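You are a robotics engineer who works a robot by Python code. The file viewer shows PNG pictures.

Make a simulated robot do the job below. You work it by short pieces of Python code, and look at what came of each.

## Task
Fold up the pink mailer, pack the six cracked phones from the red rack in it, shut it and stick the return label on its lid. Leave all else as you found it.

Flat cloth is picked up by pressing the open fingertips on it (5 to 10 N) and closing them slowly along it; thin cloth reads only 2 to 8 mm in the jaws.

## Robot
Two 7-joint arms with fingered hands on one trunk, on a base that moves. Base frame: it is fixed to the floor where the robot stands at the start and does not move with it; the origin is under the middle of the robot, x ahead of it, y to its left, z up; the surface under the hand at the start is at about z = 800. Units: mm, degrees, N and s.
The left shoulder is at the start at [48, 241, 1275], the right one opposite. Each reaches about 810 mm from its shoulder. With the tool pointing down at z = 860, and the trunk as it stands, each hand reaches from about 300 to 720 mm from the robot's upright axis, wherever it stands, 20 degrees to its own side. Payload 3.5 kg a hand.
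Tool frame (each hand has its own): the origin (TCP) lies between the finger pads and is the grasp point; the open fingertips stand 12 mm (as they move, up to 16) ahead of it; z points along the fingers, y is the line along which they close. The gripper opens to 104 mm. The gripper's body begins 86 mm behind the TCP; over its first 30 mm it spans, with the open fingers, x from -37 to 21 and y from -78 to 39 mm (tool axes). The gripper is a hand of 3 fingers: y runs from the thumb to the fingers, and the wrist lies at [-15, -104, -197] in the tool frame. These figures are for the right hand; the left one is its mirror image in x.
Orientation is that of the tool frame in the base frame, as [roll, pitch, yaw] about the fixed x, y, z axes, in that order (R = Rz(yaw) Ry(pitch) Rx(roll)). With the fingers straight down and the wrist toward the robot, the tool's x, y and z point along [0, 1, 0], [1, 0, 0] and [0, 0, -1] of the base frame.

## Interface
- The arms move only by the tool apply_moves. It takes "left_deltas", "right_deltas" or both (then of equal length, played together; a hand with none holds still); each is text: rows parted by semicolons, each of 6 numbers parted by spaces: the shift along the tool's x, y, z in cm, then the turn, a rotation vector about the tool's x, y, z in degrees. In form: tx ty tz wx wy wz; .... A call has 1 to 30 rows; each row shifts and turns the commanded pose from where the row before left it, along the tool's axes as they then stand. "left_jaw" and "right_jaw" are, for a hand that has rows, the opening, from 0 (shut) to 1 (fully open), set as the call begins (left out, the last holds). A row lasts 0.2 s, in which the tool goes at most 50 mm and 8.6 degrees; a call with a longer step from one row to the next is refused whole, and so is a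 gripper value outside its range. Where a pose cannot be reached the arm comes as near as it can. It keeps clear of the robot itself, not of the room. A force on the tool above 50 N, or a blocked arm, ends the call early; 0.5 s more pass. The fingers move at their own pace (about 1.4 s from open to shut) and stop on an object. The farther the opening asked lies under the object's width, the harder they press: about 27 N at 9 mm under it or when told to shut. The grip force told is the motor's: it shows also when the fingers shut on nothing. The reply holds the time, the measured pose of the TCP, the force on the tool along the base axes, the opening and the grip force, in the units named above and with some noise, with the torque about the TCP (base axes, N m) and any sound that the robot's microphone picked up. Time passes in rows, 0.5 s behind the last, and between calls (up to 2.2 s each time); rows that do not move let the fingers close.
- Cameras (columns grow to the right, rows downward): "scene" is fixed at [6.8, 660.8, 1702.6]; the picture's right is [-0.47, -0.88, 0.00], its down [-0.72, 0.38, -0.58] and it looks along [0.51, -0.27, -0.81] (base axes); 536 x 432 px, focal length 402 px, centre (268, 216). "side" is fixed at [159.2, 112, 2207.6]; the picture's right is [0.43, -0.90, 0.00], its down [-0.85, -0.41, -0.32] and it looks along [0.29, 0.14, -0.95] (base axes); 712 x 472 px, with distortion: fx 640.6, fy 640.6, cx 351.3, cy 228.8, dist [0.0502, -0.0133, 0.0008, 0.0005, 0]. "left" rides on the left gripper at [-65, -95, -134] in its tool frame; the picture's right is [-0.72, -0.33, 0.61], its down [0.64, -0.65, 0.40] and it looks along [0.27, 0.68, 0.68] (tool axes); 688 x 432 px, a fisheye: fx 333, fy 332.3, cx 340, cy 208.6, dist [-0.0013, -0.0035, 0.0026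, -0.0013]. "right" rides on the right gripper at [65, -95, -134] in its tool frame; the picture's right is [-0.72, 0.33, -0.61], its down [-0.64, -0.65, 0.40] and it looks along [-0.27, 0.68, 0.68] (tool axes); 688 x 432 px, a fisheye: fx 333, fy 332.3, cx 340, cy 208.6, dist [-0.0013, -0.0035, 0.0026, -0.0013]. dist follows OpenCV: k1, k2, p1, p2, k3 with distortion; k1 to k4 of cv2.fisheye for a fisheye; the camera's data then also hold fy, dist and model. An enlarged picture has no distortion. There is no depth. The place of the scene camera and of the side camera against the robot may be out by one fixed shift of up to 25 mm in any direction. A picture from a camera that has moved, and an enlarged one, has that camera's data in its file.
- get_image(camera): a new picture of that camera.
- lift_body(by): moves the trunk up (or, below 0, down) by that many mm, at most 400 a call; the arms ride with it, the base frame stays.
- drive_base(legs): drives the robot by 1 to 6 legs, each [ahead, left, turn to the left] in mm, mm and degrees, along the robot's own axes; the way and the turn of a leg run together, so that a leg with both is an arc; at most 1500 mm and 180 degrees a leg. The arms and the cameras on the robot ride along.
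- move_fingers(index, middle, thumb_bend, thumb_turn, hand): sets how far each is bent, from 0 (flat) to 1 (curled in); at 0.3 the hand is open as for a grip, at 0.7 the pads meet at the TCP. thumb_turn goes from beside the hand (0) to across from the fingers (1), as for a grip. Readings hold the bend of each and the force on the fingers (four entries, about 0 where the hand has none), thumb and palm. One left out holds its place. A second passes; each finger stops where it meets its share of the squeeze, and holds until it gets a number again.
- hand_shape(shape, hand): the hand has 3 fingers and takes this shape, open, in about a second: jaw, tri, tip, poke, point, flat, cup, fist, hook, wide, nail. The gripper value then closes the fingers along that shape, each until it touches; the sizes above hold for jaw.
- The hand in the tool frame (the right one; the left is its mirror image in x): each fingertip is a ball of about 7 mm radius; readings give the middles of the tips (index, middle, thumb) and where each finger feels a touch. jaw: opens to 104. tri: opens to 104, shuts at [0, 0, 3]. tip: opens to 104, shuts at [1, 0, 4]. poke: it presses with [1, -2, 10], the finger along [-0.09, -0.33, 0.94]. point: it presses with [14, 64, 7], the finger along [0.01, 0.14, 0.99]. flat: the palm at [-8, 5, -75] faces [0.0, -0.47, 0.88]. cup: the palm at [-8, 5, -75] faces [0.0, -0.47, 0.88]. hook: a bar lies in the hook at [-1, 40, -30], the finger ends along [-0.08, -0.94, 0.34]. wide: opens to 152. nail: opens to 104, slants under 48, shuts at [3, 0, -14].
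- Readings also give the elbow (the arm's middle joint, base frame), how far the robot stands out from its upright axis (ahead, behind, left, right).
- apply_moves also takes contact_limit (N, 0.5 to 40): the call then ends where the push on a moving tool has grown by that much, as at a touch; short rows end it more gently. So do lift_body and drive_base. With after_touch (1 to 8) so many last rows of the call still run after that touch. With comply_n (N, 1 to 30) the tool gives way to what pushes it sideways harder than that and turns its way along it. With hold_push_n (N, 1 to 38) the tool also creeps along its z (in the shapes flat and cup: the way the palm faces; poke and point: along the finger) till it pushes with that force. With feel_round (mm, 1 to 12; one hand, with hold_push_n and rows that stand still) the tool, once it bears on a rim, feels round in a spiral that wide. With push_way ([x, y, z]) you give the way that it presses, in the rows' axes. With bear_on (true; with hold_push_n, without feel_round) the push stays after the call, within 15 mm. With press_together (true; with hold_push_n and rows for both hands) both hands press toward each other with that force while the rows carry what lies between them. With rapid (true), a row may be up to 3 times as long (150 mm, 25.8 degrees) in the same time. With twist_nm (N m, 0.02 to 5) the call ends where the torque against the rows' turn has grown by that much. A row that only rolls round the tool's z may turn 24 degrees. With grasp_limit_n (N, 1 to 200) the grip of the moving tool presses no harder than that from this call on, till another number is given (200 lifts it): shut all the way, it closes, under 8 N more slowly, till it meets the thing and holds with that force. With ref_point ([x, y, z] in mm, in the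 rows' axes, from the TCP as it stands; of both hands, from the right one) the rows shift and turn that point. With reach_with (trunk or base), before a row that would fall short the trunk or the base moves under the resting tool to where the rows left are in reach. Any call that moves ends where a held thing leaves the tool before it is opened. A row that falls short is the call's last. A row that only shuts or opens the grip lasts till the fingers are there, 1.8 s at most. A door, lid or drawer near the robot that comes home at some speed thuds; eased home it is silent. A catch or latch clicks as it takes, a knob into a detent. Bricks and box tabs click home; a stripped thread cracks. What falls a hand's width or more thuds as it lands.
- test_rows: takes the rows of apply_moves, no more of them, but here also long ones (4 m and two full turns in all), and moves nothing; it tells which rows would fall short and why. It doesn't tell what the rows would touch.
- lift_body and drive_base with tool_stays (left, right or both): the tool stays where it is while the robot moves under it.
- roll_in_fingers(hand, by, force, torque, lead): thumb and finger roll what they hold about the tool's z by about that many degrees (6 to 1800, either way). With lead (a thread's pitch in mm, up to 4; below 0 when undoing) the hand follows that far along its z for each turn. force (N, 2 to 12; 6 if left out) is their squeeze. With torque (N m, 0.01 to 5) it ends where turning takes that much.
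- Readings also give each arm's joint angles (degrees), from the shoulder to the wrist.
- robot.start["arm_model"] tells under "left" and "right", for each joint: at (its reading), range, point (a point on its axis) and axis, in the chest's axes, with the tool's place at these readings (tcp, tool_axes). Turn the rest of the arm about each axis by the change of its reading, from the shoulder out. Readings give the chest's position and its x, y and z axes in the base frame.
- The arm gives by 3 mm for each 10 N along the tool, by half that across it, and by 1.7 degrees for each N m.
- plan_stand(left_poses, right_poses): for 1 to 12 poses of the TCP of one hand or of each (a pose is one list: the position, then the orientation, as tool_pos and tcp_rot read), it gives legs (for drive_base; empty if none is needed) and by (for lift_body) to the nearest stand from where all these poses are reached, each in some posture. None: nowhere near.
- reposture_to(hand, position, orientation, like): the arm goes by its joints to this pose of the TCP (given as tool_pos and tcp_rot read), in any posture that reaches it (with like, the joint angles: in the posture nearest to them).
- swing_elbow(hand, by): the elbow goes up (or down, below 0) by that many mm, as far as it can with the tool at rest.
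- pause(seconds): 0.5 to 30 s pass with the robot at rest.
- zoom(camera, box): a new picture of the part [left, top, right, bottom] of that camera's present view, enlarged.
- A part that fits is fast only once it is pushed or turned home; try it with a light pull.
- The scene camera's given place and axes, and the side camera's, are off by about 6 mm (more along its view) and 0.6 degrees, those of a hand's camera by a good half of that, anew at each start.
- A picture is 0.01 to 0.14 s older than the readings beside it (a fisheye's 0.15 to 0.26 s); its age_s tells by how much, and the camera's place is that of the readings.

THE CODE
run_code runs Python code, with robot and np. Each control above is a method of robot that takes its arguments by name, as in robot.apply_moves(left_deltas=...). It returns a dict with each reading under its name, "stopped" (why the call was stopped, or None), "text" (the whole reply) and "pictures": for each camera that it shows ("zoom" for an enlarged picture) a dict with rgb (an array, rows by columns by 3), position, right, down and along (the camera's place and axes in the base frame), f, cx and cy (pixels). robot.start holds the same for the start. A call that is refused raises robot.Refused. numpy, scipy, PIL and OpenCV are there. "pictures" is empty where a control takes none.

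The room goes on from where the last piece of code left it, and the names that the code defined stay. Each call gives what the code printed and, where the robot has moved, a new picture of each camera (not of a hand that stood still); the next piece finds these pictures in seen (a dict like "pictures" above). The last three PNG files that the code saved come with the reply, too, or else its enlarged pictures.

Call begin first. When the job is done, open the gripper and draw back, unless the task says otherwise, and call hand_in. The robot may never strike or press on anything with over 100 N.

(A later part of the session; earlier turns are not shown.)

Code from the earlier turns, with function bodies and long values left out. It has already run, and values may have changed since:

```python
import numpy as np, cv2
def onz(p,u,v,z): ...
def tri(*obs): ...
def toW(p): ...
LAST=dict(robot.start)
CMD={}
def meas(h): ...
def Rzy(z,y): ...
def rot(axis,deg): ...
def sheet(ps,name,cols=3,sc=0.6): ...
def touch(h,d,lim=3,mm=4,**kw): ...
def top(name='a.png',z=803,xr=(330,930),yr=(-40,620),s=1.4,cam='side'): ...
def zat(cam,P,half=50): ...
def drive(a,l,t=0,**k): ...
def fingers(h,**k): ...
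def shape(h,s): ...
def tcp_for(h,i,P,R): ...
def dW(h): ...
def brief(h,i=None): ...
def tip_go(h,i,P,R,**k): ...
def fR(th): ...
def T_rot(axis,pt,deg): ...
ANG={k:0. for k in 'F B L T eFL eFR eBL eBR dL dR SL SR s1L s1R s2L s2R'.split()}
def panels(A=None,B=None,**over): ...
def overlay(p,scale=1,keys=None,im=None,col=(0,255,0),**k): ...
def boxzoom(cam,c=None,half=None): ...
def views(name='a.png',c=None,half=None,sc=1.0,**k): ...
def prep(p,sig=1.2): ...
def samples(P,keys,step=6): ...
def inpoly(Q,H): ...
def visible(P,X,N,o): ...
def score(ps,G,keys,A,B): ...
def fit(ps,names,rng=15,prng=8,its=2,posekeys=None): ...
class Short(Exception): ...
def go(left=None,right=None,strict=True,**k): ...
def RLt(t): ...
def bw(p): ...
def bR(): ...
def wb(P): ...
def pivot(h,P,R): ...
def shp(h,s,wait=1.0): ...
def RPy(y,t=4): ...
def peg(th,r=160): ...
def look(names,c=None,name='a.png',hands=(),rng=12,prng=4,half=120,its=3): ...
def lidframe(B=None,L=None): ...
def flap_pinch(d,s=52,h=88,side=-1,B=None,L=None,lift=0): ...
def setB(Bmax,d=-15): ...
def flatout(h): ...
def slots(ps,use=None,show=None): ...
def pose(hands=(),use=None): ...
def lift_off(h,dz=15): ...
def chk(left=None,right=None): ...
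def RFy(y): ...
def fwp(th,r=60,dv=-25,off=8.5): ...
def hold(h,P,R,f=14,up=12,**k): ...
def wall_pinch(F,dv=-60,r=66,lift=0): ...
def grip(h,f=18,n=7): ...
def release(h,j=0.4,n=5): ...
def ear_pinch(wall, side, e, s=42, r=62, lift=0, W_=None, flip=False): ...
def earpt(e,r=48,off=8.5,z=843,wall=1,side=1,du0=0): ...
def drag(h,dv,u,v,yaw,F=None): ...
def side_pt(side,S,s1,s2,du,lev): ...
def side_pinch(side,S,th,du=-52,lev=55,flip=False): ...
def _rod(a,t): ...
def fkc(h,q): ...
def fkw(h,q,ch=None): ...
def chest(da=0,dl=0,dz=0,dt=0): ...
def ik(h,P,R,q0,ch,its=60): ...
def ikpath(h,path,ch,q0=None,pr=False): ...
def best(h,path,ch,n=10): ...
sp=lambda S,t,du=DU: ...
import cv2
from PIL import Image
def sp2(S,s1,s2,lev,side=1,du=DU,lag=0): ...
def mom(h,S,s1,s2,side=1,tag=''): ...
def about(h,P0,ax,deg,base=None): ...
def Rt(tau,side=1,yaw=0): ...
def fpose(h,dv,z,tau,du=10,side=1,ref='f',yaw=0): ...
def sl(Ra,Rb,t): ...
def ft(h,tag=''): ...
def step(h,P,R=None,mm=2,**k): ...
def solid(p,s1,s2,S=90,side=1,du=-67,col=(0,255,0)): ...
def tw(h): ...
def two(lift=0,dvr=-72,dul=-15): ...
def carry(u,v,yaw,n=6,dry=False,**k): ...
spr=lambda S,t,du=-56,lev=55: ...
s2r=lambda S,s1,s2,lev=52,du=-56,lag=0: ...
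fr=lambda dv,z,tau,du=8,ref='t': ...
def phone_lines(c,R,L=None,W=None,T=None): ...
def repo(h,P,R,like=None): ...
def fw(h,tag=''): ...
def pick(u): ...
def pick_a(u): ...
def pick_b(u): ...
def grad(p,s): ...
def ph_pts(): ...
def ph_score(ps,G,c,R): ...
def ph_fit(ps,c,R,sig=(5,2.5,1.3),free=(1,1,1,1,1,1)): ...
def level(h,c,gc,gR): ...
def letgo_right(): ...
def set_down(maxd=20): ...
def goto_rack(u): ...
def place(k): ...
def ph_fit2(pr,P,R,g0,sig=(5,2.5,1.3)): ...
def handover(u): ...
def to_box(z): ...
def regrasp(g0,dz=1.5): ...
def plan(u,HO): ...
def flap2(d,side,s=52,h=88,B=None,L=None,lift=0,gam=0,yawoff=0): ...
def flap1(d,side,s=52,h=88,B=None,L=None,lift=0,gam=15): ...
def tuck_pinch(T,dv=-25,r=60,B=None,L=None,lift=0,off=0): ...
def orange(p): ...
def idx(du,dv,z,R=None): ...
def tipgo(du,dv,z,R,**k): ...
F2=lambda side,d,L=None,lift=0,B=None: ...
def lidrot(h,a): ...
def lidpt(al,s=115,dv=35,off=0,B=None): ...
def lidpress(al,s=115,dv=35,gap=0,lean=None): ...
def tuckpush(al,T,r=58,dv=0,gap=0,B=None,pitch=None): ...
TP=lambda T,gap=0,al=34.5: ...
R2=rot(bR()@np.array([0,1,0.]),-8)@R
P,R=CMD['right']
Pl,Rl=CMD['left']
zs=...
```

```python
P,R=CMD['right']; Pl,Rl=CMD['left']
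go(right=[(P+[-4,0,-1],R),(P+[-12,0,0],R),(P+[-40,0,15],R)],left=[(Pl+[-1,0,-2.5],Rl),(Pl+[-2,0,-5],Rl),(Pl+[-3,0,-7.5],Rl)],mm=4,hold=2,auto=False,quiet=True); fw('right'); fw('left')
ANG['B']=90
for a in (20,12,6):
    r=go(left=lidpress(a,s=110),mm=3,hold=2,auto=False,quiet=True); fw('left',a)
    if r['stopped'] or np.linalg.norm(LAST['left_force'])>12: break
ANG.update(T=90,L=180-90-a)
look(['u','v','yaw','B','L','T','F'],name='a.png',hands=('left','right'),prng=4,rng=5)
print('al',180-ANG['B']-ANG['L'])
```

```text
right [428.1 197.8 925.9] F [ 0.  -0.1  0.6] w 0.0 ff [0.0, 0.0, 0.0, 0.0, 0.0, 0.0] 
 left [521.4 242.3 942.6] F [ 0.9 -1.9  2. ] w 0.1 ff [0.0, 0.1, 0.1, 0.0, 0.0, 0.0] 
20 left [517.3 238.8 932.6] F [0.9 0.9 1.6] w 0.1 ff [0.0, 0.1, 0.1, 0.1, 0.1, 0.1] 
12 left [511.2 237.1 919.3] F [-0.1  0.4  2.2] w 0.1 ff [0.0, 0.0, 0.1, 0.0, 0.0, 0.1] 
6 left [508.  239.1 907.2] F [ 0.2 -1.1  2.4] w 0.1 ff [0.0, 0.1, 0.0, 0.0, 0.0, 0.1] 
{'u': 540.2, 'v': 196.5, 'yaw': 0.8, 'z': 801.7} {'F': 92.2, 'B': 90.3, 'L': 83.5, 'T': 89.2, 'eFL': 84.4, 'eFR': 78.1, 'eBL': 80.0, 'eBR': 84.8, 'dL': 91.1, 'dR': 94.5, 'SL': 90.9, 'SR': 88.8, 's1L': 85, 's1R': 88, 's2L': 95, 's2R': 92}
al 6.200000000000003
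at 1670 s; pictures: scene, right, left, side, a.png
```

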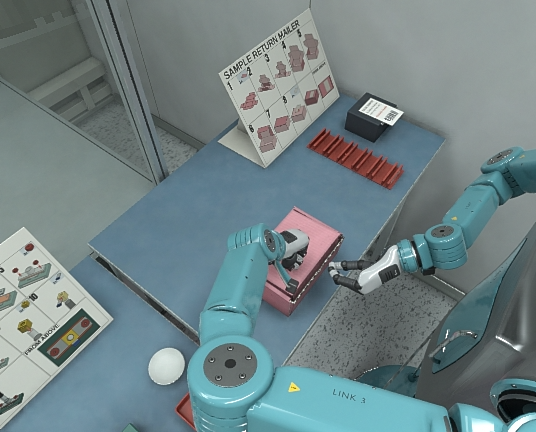

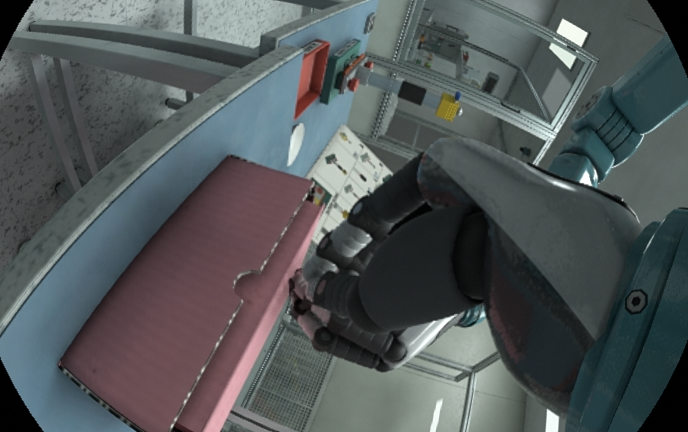

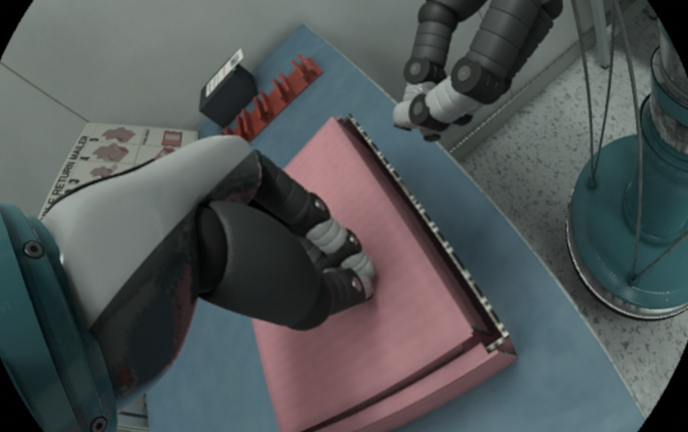

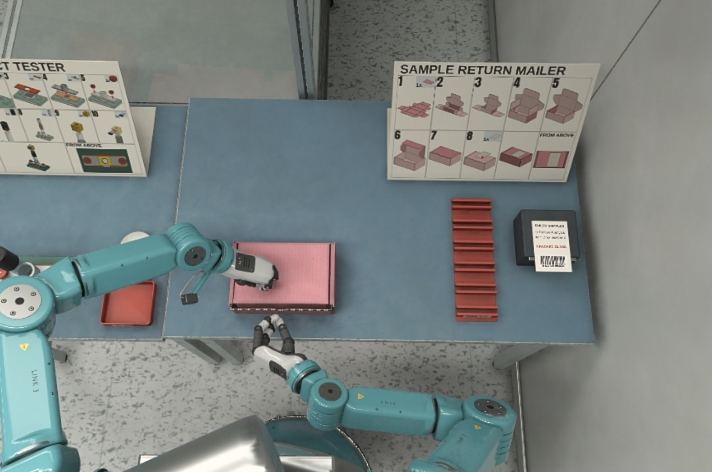

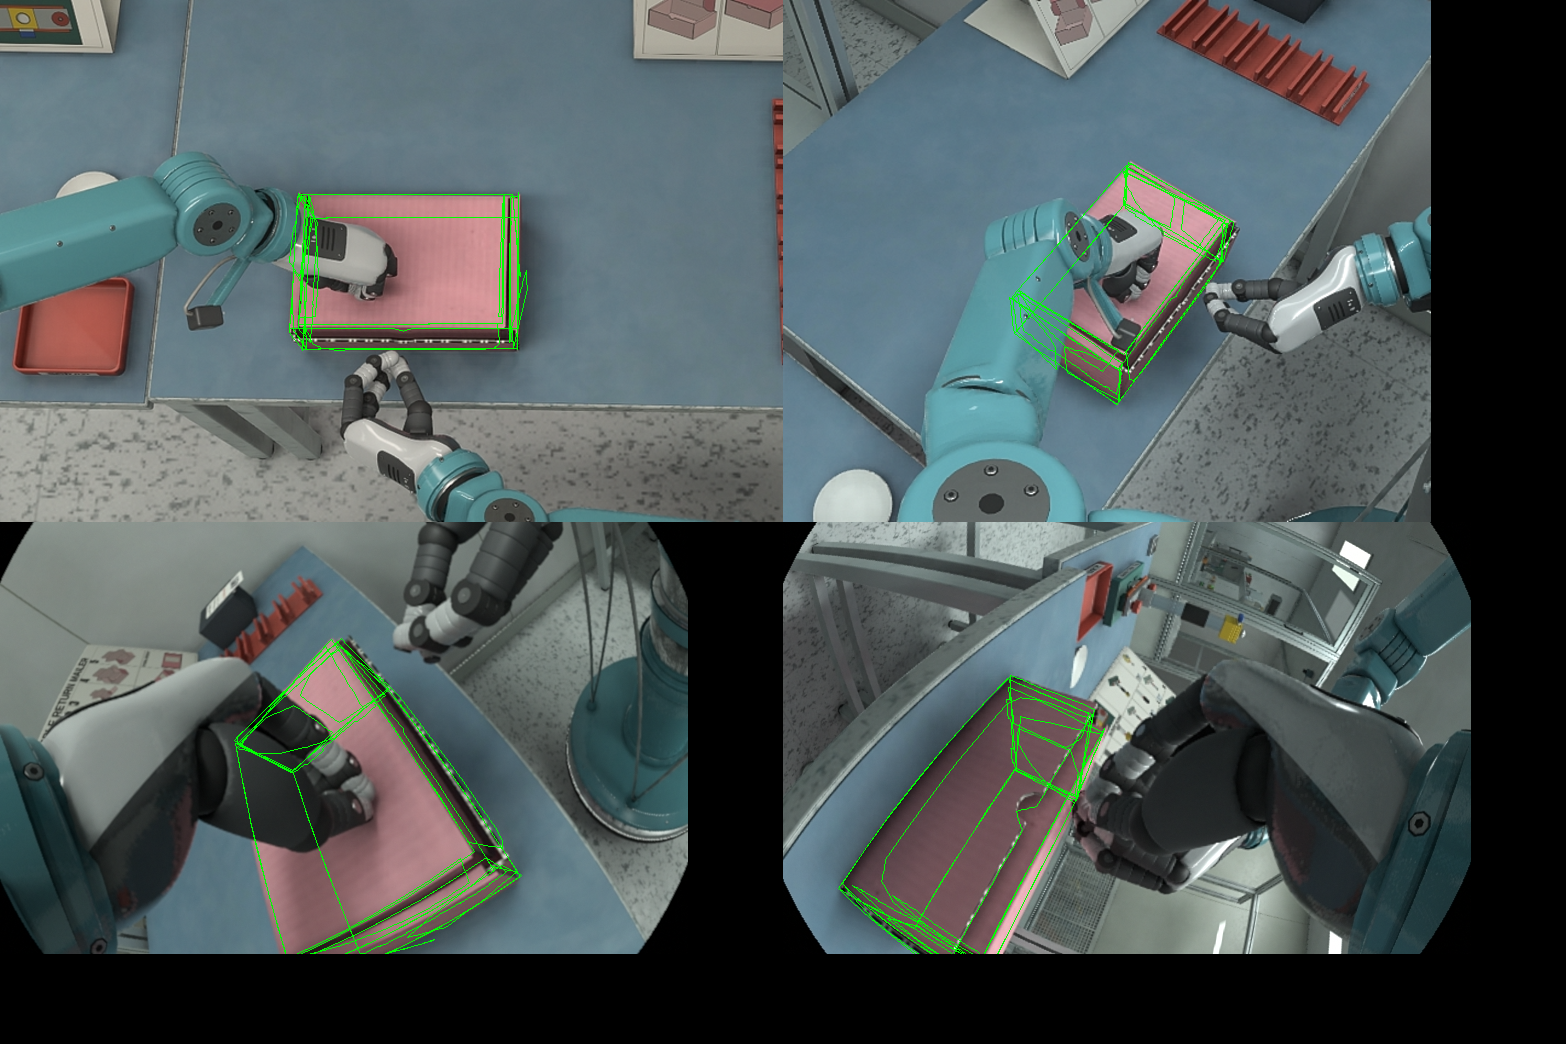

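```python
ANG['F']=85.5
Pl,Rl=CMD['left']; Rl=lidpress(0)[1]
for k in range(1,13):
    r=step('left',Pl+[0,0,-2.0*k],Rl,mm=2); F=toW(LAST['left_mean force']) if 'left_mean force' in LAST else toW(LAST['left_force'])
    print(k,meas('left')[0].round(1),F.round(1),r['stopped'],r.get('sound'))
    if F[2]>9: break
print([k for k in LAST.keys()])
```

```text
1 [508.8 238.7 904.5] [-0.   0.2  1.6] None None
2 [507.8 239.5 903.4] [ 0.1 -0.6  1.8] None None
3 [507.5 239.8 902.5] [ 0.5 -0.1  1.8] None None
4 [506.6 238.6 899.9] [0.2 0.  1.6] None None
5 [507.3 239.2 896.7] [ 0.2 -0.3  1.7] None None
6 [508.9 238.3 894.9] [-0.  -0.4  1.4] None None
7 [508.1 238.5 893.4] [0.1 0.2 2.3] None None
8 [508.1 238.3 893.3] [-1.1  1.   6.4] None None
9 [508.2 238.2 893.3] [-1.1  1.9  9. ] None None
10 [508.1 238.1 893.2] [-1.9  2.9 12.6] None None
['stopped', 'text', 'clock', 'left_tool_pos', 'left_tcp_rot', 'left_force', 'left_torque', 'left_gripper_width', 'left_gripper_force', 'left_shape', 'left_bend', 'left_finger forces', 'left_fingertips', 'left_joint angles', 'left_elbow', 'right_tool_pos', 'right_tcp_rot', 'right_force', 'right_torque', 'right_gripper_width', 'right_gripper_force', 'right_shape', 'right_bend', 'right_finger forces', 'right_fingertips', 'right_joint angles', 'right_elbow', 'trunk travel left (down, up)', 'robot x, y, heading', 'stands out', 'chest position', 'chest axes', 'pictures', 'arm_model', "right joints allow a turn about the tool's z of", 'left_mean force', 'right_mean force', "left joints allow a turn about the tool's z of", 'stopped in row 17 (right hand)', 'right_touch', 'stopped in row 12 (right hand)', 'stopped in row 13 (right hand)', 'left_touch', 'stopped in row 7 (left hand)', 'left_still pressing with', 'stopped in row 8 (right hand)', 'stopped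 in row 6 (right hand)', 'stopped in row 5 (left hand)', 'left hand out of reach, approached as far as the arm can', 'stopped in row 8 (left hand)', 'stopped in row 2 (left hand)', 'stopped in row 10 (right hand)', 'cut short', 'right hand out of reach, approached as far as the arm can', 'stopped in row 6 (left hand)', 'stopped in row 9 (right hand)', 'right_still pressing with', 'stopped in row 9 (left hand)', 'stopped in row 4 (left hand)', 'stopped in row 3 (left hand)', 'stopped in row 7 (right hand)', 'heard', 'stopped in row 10 (left hand)']
at 1685 s; pictures: scene, left, side
```

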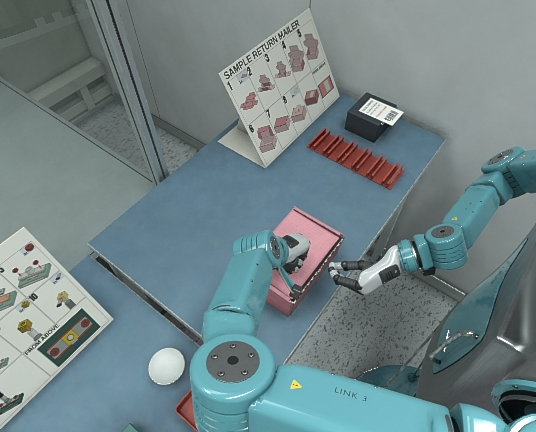

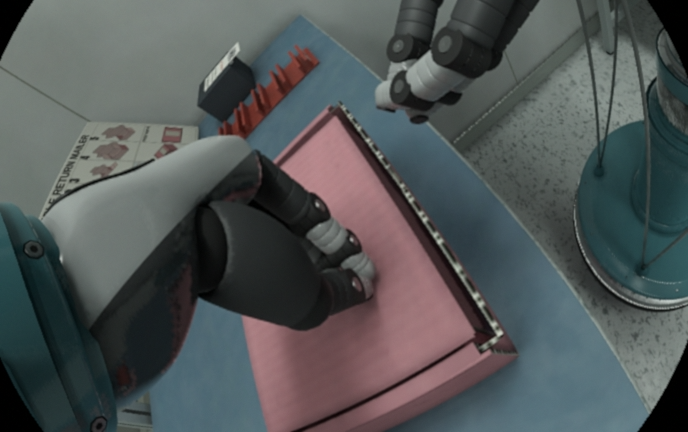

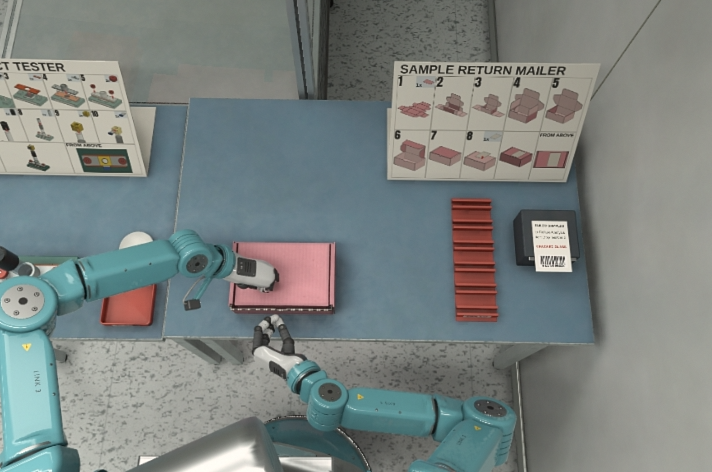

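```python
Rw=bR()@Rzy([np.cos(np.radians(12)),0,-np.sin(np.radians(12))],[0,1,0])
Pw=lambda du: bw([du-11.3,-15,872])
path=[(bw([-110,-15,890]),Rw),(Pw(-86),Rw)]
chk(right=path+[(Pw(-66),Rw)])
go(right=path,mm=8,hold=2)
for du in (-80,-77,-75,-73,-71,-69,-67):
    r=step('right',Pw(du),Rw,mm=2); F=toW(LAST['right_mean force']); print(du,(wb(meas('right')[0])+[11.3,0,0]).round(1),F.round(1),toW(LAST['left_force']).round(1))
    if F[0]<-6: break
zs=[zat('scene',bw([-75,70,888]),22),zat('side',bw([-75,-70,888]),30),zat('left',bw([-75,85,888]),25),zat('left',bw([-75,-85,888]),25)]
sheet(zs,'b.png',2,0.8)
```

```text
-80 [-79.3 -14.9 873.1] [-1.2  0.1 -0.1] [-1.4  1.5 12. ]
-77 [-76.2 -15.3 873.6] [-1.2 -0.4  1.3] [-1.4  2.1 12.2]
-75 [-74.6 -14.3 873.1] [-1.6 -0.4  0.1] [-0.8  1.3 12.3]
-73 [-73.4 -15.  872.4] [-3.5  0.1  0.8] [ 0.1  0.5 10.8]
-71 [-71.4 -12.9 872.5] [-5.3  0.3  1.3] [ 0.3  0.9 10.6]
-69 [-70.6 -14.7 873.2] [-6.6  0.8  1.9] [ 2.1  0.  10.9]
at 1694 s; pictures: scene, right, side, b.png
```

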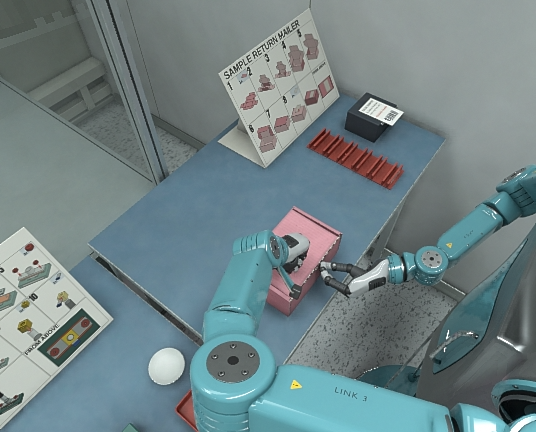

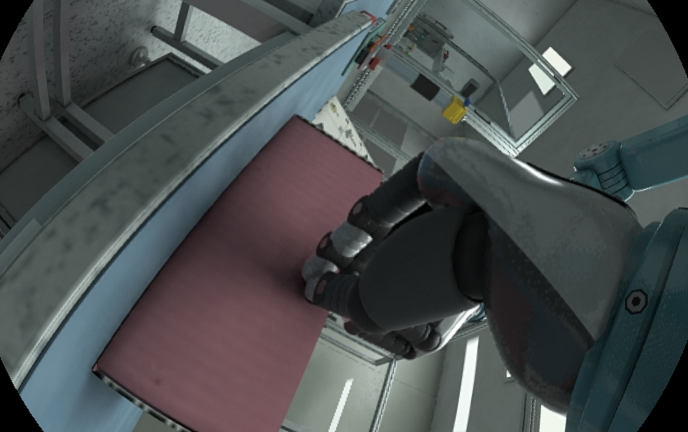

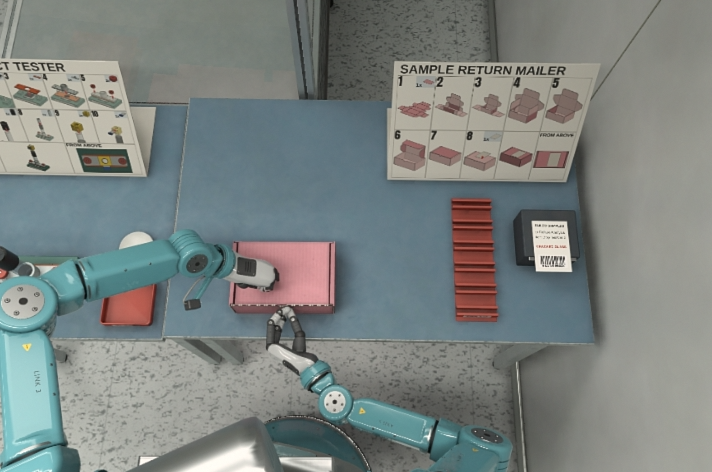

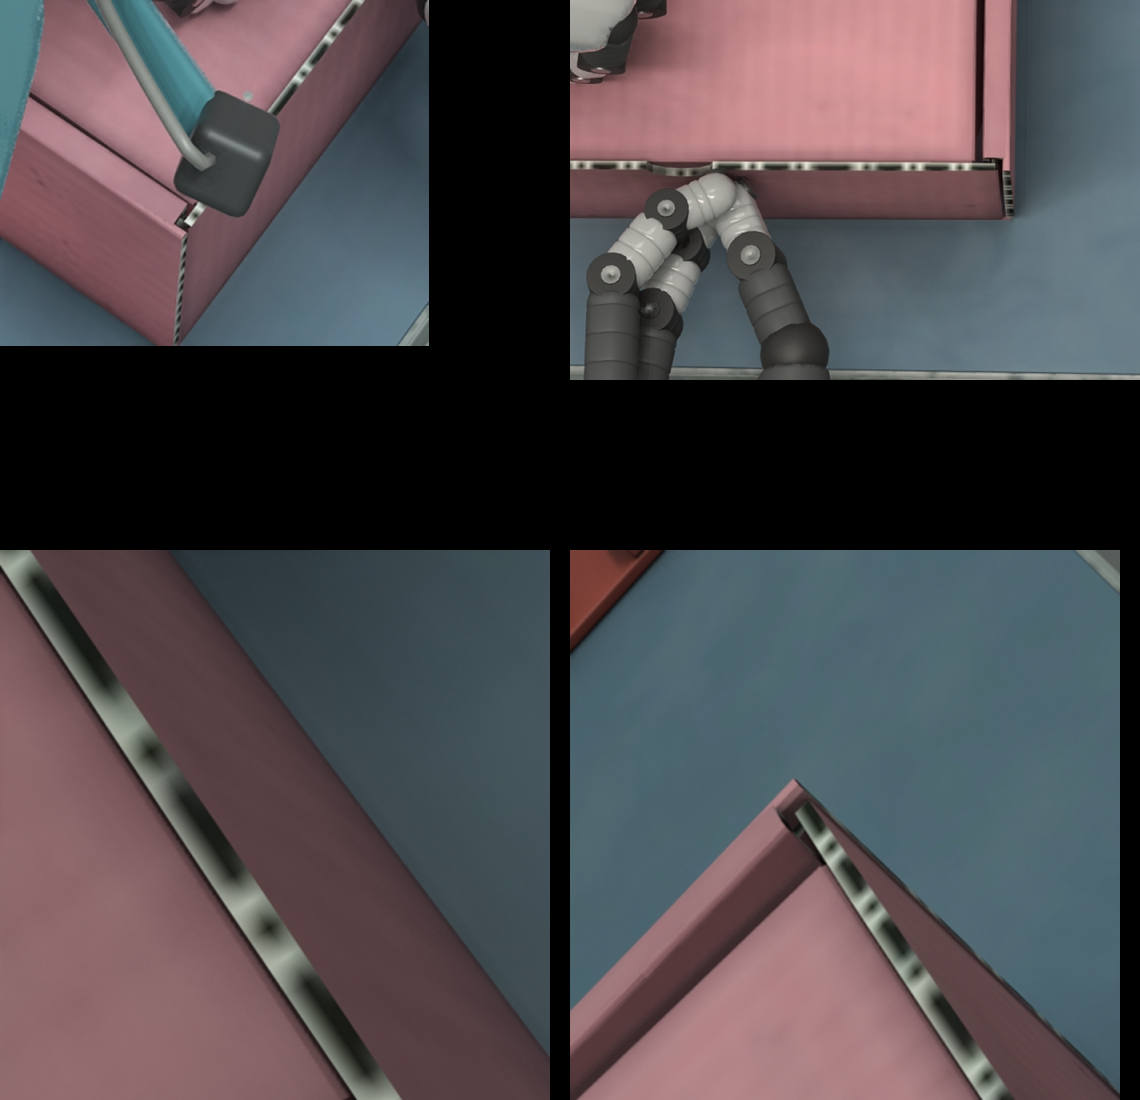

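```python
for du in (-72,-75,-78,-84):
    r=step('right',Pw(du),Rw,mm=2); F=toW(LAST['right_mean force']); print(du,(wb(meas('right')[0])+[11.3,0,0]).round(1),F.round(1))
step('right',Pw(-105),Rw,mm=6)
Pl,Rl=CMD['left']
for dz in (3,6,8,10,13,17,25):
    r=step('left',Pl+[0,0,dz],Rl,mm=2); print(dz,meas('left')[0].round(1),toW(LAST['left_mean force']).round(1))
step('left',Pl+[0,0,50],Rl,mm=6)
zs=[zat('scene',bw([0,0,860]),55),zat('side',bw([0,0,860]),65),zat('left',bw([-75,85,888]),25),zat('left',bw([-75,-85,888]),25)]
sheet(zs,'b.png',2,0.9)
```

```text
-72 [-71.4 -14.7 872.4] [-3.   0.2  1.4]
-75 [-73.4 -15.2 872.7] [-0.1  0.1 -0.2]
-78 [-76.7 -14.5 872.5] [ 0.1 -0.1 -0.4]
-84 [-82.4 -14.2 872.4] [-0.4  0.1  0.1]
3 [509.3 237.9 894.9] [1.  1.  7.9]
6 [507.4 238.1 894.2] [ 1.2 -0.4  2.2]
8 [506.3 239.2 895.2] [-0.4 -0.1 -0. ]
10 [508.  239.1 897.8] [-0.  -0.3  0.1]
13 [509.3 238.7 900.1] [ 0.3 -0.3  0.2]
17 [507.9 239.5 902.2] [-0.5  0.3 -0.1]
25 [507.8 238.9 912.3] [0.  0.2 0.1]
at 1709 s; pictures: scene, right, left, side, b.png
```

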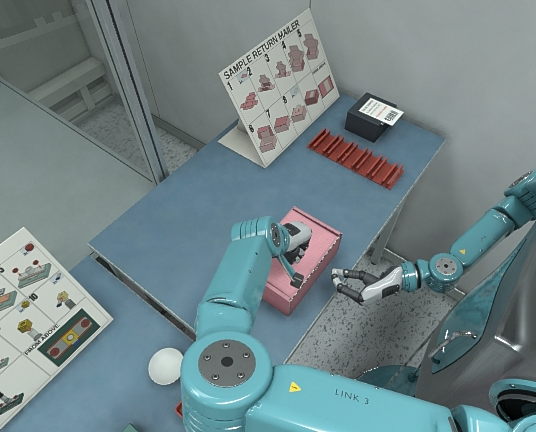

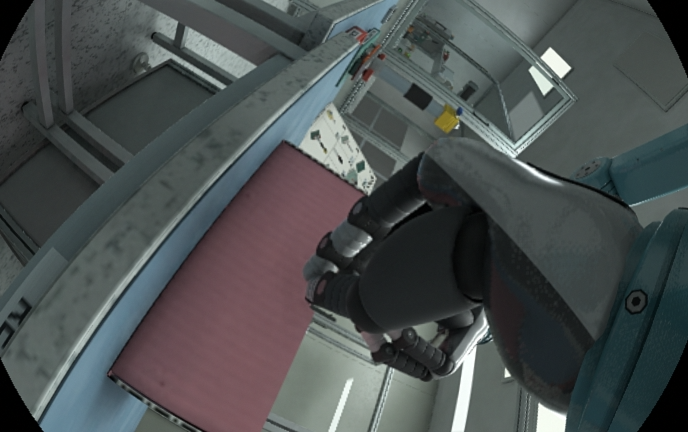

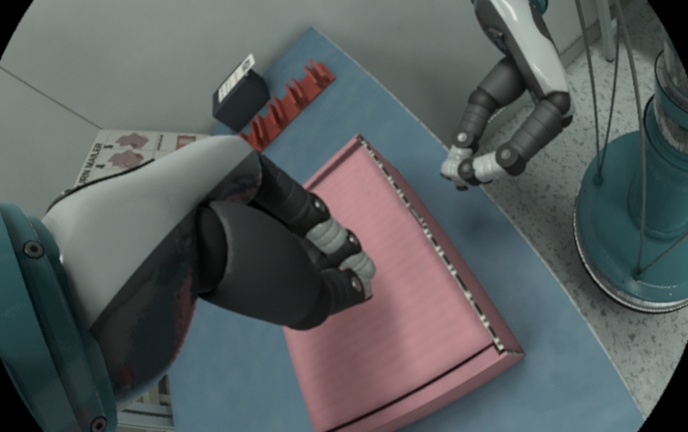

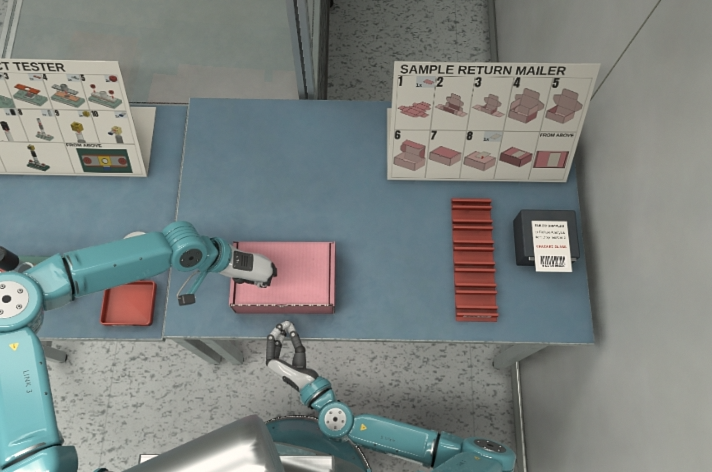

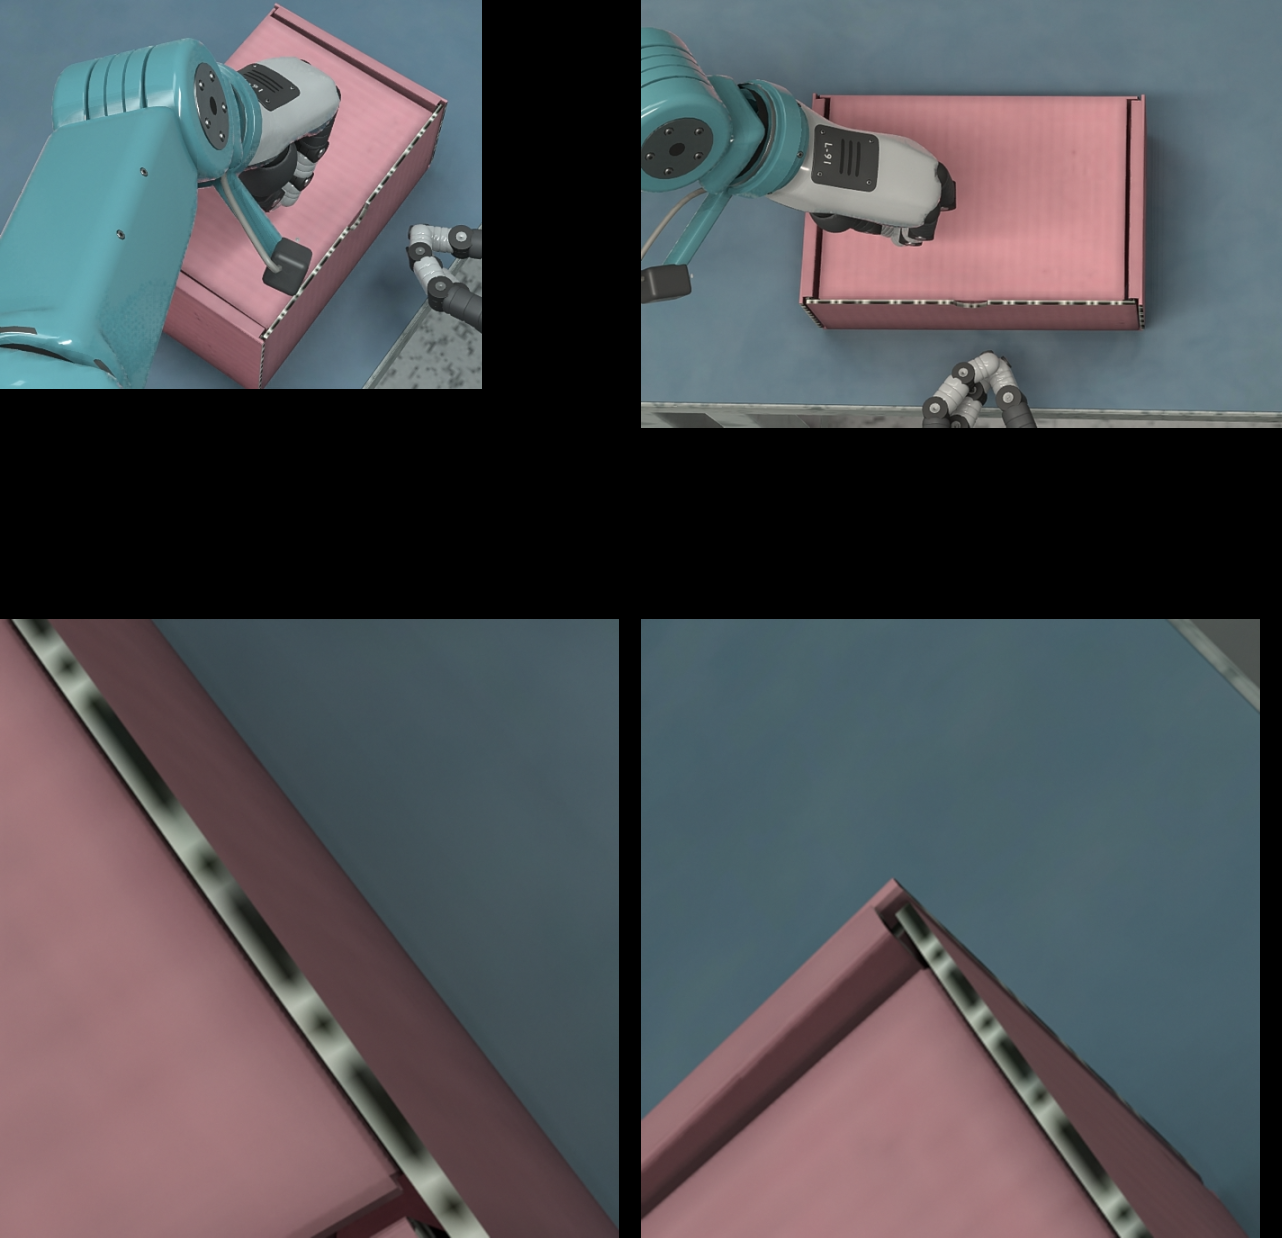

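```python
Pl,Rl=CMD['left']
go(left=[(Pl+[0,0,30],Rl),(np.array([500,470,1010.]),Rl)],left_jaw=0.3)
def RL(pitch=28,yaw=0): 
    p=np.radians(pitch); return rot('z',yaw)@Rzy([np.cos(p),0,-np.sin(p)],[np.sin(p),0,np.cos(p)])
P,R=CMD['right']
path=[(np.array([420,120,930.]),R),(np.array([480,0,960.]),sl(R,RL(28,-15),0.5)),(np.array([520,-150,960.]),RL(28,-15))]
E,M,qs=ikpath('right',path,chest(),pr=True)
chk(right=path); go(right=path,right_jaw=0.35)
drive(0,-85)
print(meas('left')[0],meas('right')[0],toW(LAST['right_elbow']),LAST['right_joint angles'])
go(left=CMD['left'],right=CMD['right'],hold=2)
ANG.update(F=90,B=90,L=91.5,T=88)
look(['u','v','yaw'],name=None,prng=3)
zs=[zat('scene',[610,-385,860],30),zat('side',[610,-385,860],45),zat('right',[610,-385,860],60),zat('side',[835,-190,870],30)]
sheet(zs,'b.png',2,1)
```

```text
[ 11.  49. -67. 129. -58. -33.   3.] 0.0 15.0 elb [ 132. -243. 1039.]
[  2.  53. -51. 121. -91. -48.  77.] 0.0 23.0 elb [ 106. -259. 1053.]
[ -9.  48. -24. 115. -77. -54. 112.] 0.0 29.0 elb [  72. -246. 1042.]
base [ 51.06 124.57] 0.0 None
[ 500.49  380.34 1011.3 ] [ 520.92 -238.94  958.  ] [ 114.67 -365.73 1079.7 ] [3.1, 59.1, -44.2, 114.8, -71.3, -67.3, 117.2]
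{'u': 541.3, 'v': 195.3, 'yaw': 0.5, 'z': 801.7} {'F': 90, 'B': 90, 'L': 91.5, 'T': 88, 'eFL': 84.4, 'eFR': 78.1, 'eBL': 80.0, 'eBR': 84.8, 'dL': 91.1, 'dR': 94.5, 'SL': 90.9, 'SR': 88.8, 's1L': 85, 's1R': 88, 's2L': 95, 's2R': 92}
at 1718 s; pictures: scene, right, left, side, b.png
```

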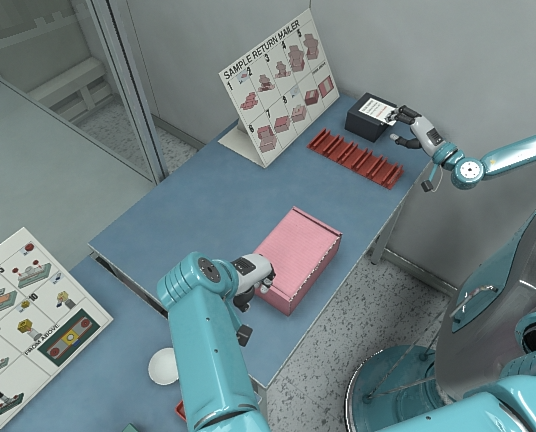

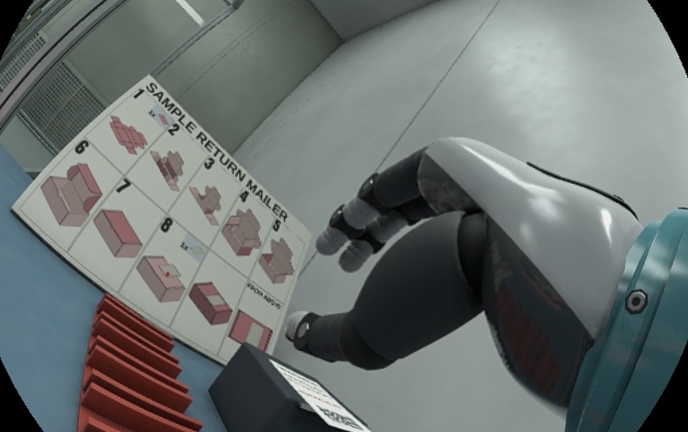

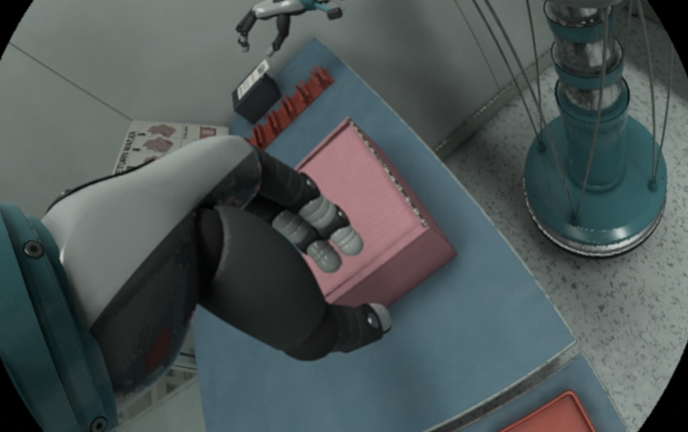

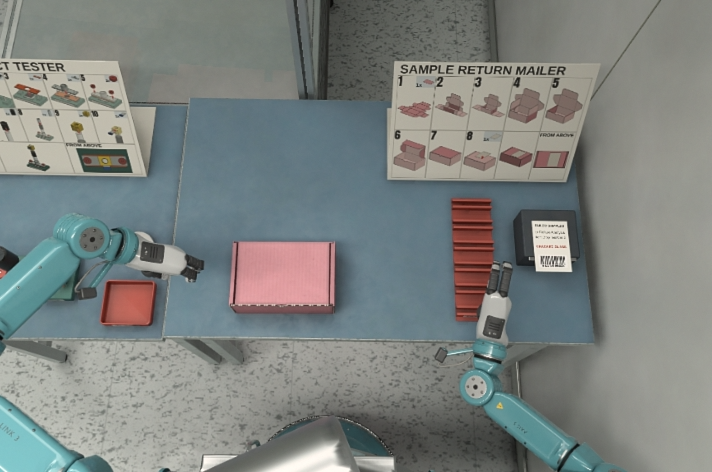

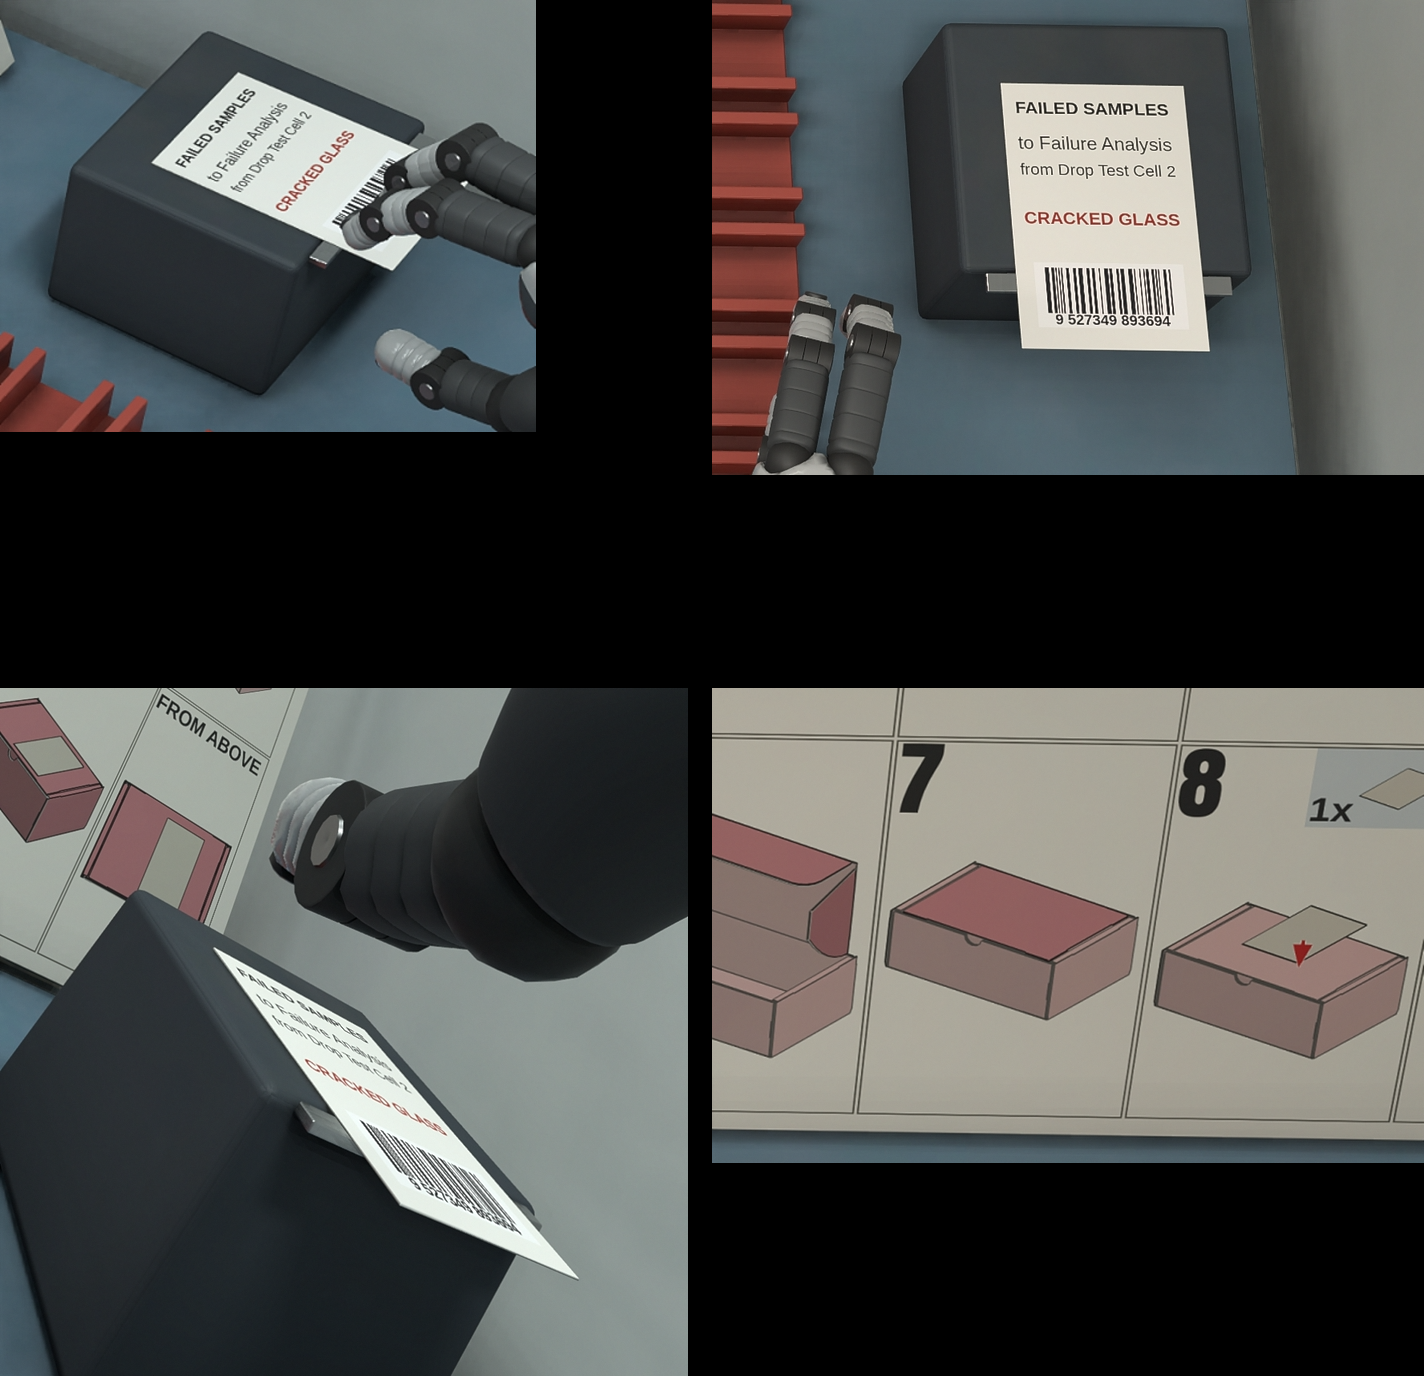

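```python
zc=robot.zoom(camera='side',box=[500,135,580,185])['pictures']['zoom']
Image.fromarray(np.asarray(zc['rgb']).astype(np.uint8)).resize((1424,int(1424*zc['rgb'].shape[0]/zc['rgb'].shape[1])),Image.BICUBIC).save('a.png'); print(zc['rgb'].shape)
def quad(p,thr=170):
    g=np.asarray(p['rgb']).astype(np.uint8); hsv=cv2.cvtColor(g,cv2.COLOR_RGB2HSV)
    m=((hsv[...,2]>thr)&(hsv[...,1]<45)).astype(np.uint8); m=cv2.morphologyEx(m,cv2.MORPH_OPEN,np.ones((3,3),np.uint8))
    cs,_=cv2.findContours(m,cv2.RETR_EXTERNAL,cv2.CHAIN_APPROX_NONE); c=max(cs,key=cv2.contourArea)
    h=cv2.convexHull(c); 
    for e in np.linspace(2,30,30):
        q=cv2.approxPolyDP(h,e,True)
        if len(q)==4: break
    return q[:,0,:].astype(float)
qs_=quad(zs[1]); qr_=quad(zs[2],150); print(qs_,qr_)
for q in qs_: print(onz(zs[1],q[0],q[1],876).round(1))
for q in qr_: print(onz(zs[2],q[0],q[1],876).round(1))
```

```text
(475, 712, 3)
[[289.  83.]
 [470.  86.]
 [496. 350.]
 [310. 347.]] [[480. 275.]
 [687. 230.]
 [687. 517.]
 [538. 424.]]
[ 669.5 -349.4  876. ]
[ 669.1 -425.2  876. ]
[ 554.7 -424.8  876. ]
[ 555. -349.  876.]
[ 1143.1 -1005.6   876. ]
[-104.3  596.5  876. ]
[ 685.8 -717.1  876. ]
[ 700.8 -589.3  876. ]
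at 1718 s; pictures: a.png
```

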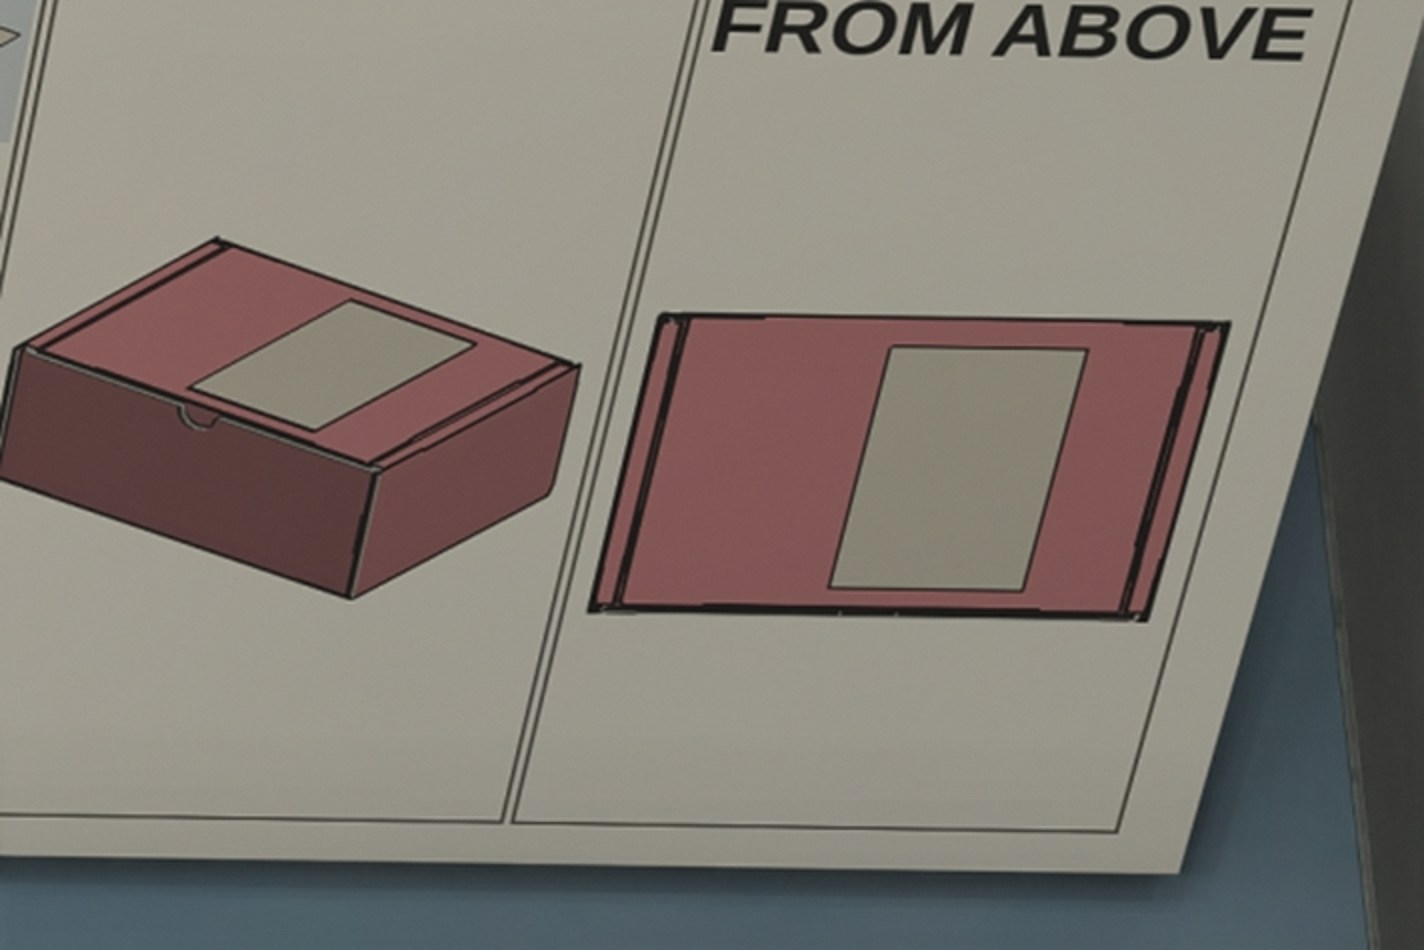

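```python
Hm=cv2.getPerspectiveTransform(np.float32([[661,314],[1230,323],[1146,620],[589,611]]),np.float32([[71.6,111.6],[71.6,-111.6],[-71.6,-111.6],[-71.6,111.6]]))
q=cv2.perspectiveTransform(np.float32([[[890,346],[1088,349],[1024,591],[829,587]]]),Hm)[0]; print(q,q.mean(0))
for a_,b_,c_ in (((309.5,348),(400,516),(391,271)),((497,351),(578,590),None),((289,83),(213,261),(151,163))):
    obs=[(zs[1],*a_),(zs[2],*b_)]+([(zs[0],*c_)] if c_ else [])
    print(tri(*obs))
for pitch in (20,28):
  for yaw in (-10,-20,-30):
    R=RL(pitch,yaw); P=np.array([563,-387,876.])
    path=[(P+[-50,20,30],R),(P-[40,0,0],R),(P,R),(P+[-20,0,60],R)]
    E,M,qs=ikpath('right',path,chest()); pts=fkw('right',qs[2])[2]
    print(pitch,yaw,round(E,1),round(M),qs[2].round(0),'elb',pts[3].round(0),'wr',pts[5].round(0))
```

```text
[[ 58.23  18.86]
 [ 58.3  -58.94]
 [-58.37 -59.79]
 [-57.95  18.28]] [  0.05 -20.4 ]
(array([ 553.51, -349.04,  876.64]), [0.9916577641119334, 2.2163582867643883, 1.4219192283565465])
(array([ 551.87, -425.11,  878.79]), [1.8668661449833694, 1.8668661449833688])
(array([ 668.64, -349.54,  876.49]), [0.7013971726862688, 1.6228902885708012, 1.2640518538644723])
20 -10 0.1 2 [ 23.  55. -65.  60. -93. -69. 170.] elb [ 172. -349. 1067.] wr [ 343. -363.  845.]
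20 -20 0.1 16 [ 14.  50. -48.  66. -91. -65. 156.] elb [ 154. -335. 1045.] wr [ 350. -325.  845.]
20 -30 0.0 29 [ 10.  42. -35.  69. -90. -64. 143.] elb [ 145. -309. 1018.] wr [ 364. -289.  845.]
28 -10 0.1 8 [ 17.  60. -56.  71. -91. -57. 164.] elb [ 153. -367. 1084.] wr [ 341. -363.  877.]
28 -20 0.0 24 [  6.  51. -34.  76. -88. -52. 148.] elb [ 128. -343. 1049.] wr [ 348. -325.  877.]
28 -30 0.0 39 [  3.  41. -22.  79. -86. -51. 133.] elb [ 119. -308. 1014.] wr [ 362. -288.  876.]
at 1718 s; pictures: none, as the robot has not moved
```

```python
RLb=RL(22,-18); PLb=np.array([563,-387,879.0])
path=[(np.array([505,-330,935.]),RLb),(PLb+[-40,5,8],RLb),(PLb+[-28,0,0],RLb)]
chk(right=path+[(PLb,RLb)])
go(right=path[0],right_jaw=0.28,mm=15); print(toW(LAST['right_elbow']))
go(right=path[1:],mm=6,contact_limit=4,hold=3); fw('right'); print(toW(LAST['right_elbow']),LAST['right_joint angles'])
zs2=[zat('scene',[560,-385,870],25),zat('side',[560,-385,870],35),zat('right',[560,-385,870],45),zat('scene',[430,-300,830],40)]
sheet(zs2,'b.png',2,1)
```

```text
[  99.71 -376.66 1092.4 ]
 right [ 535.2 -385.3  880.9] F [ 0.1 -0.4 -0.1] w 29.8 ff [0.0, 0.0, 0.0, 0.0, 0.0, 0.0] 
[ 125.07 -354.67 1060.4 ] [7.2, 54.6, -44.7, 74.4, -90.5, -65.3, 155.1]
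at 1724 s; pictures: scene, right, side, b.png
```

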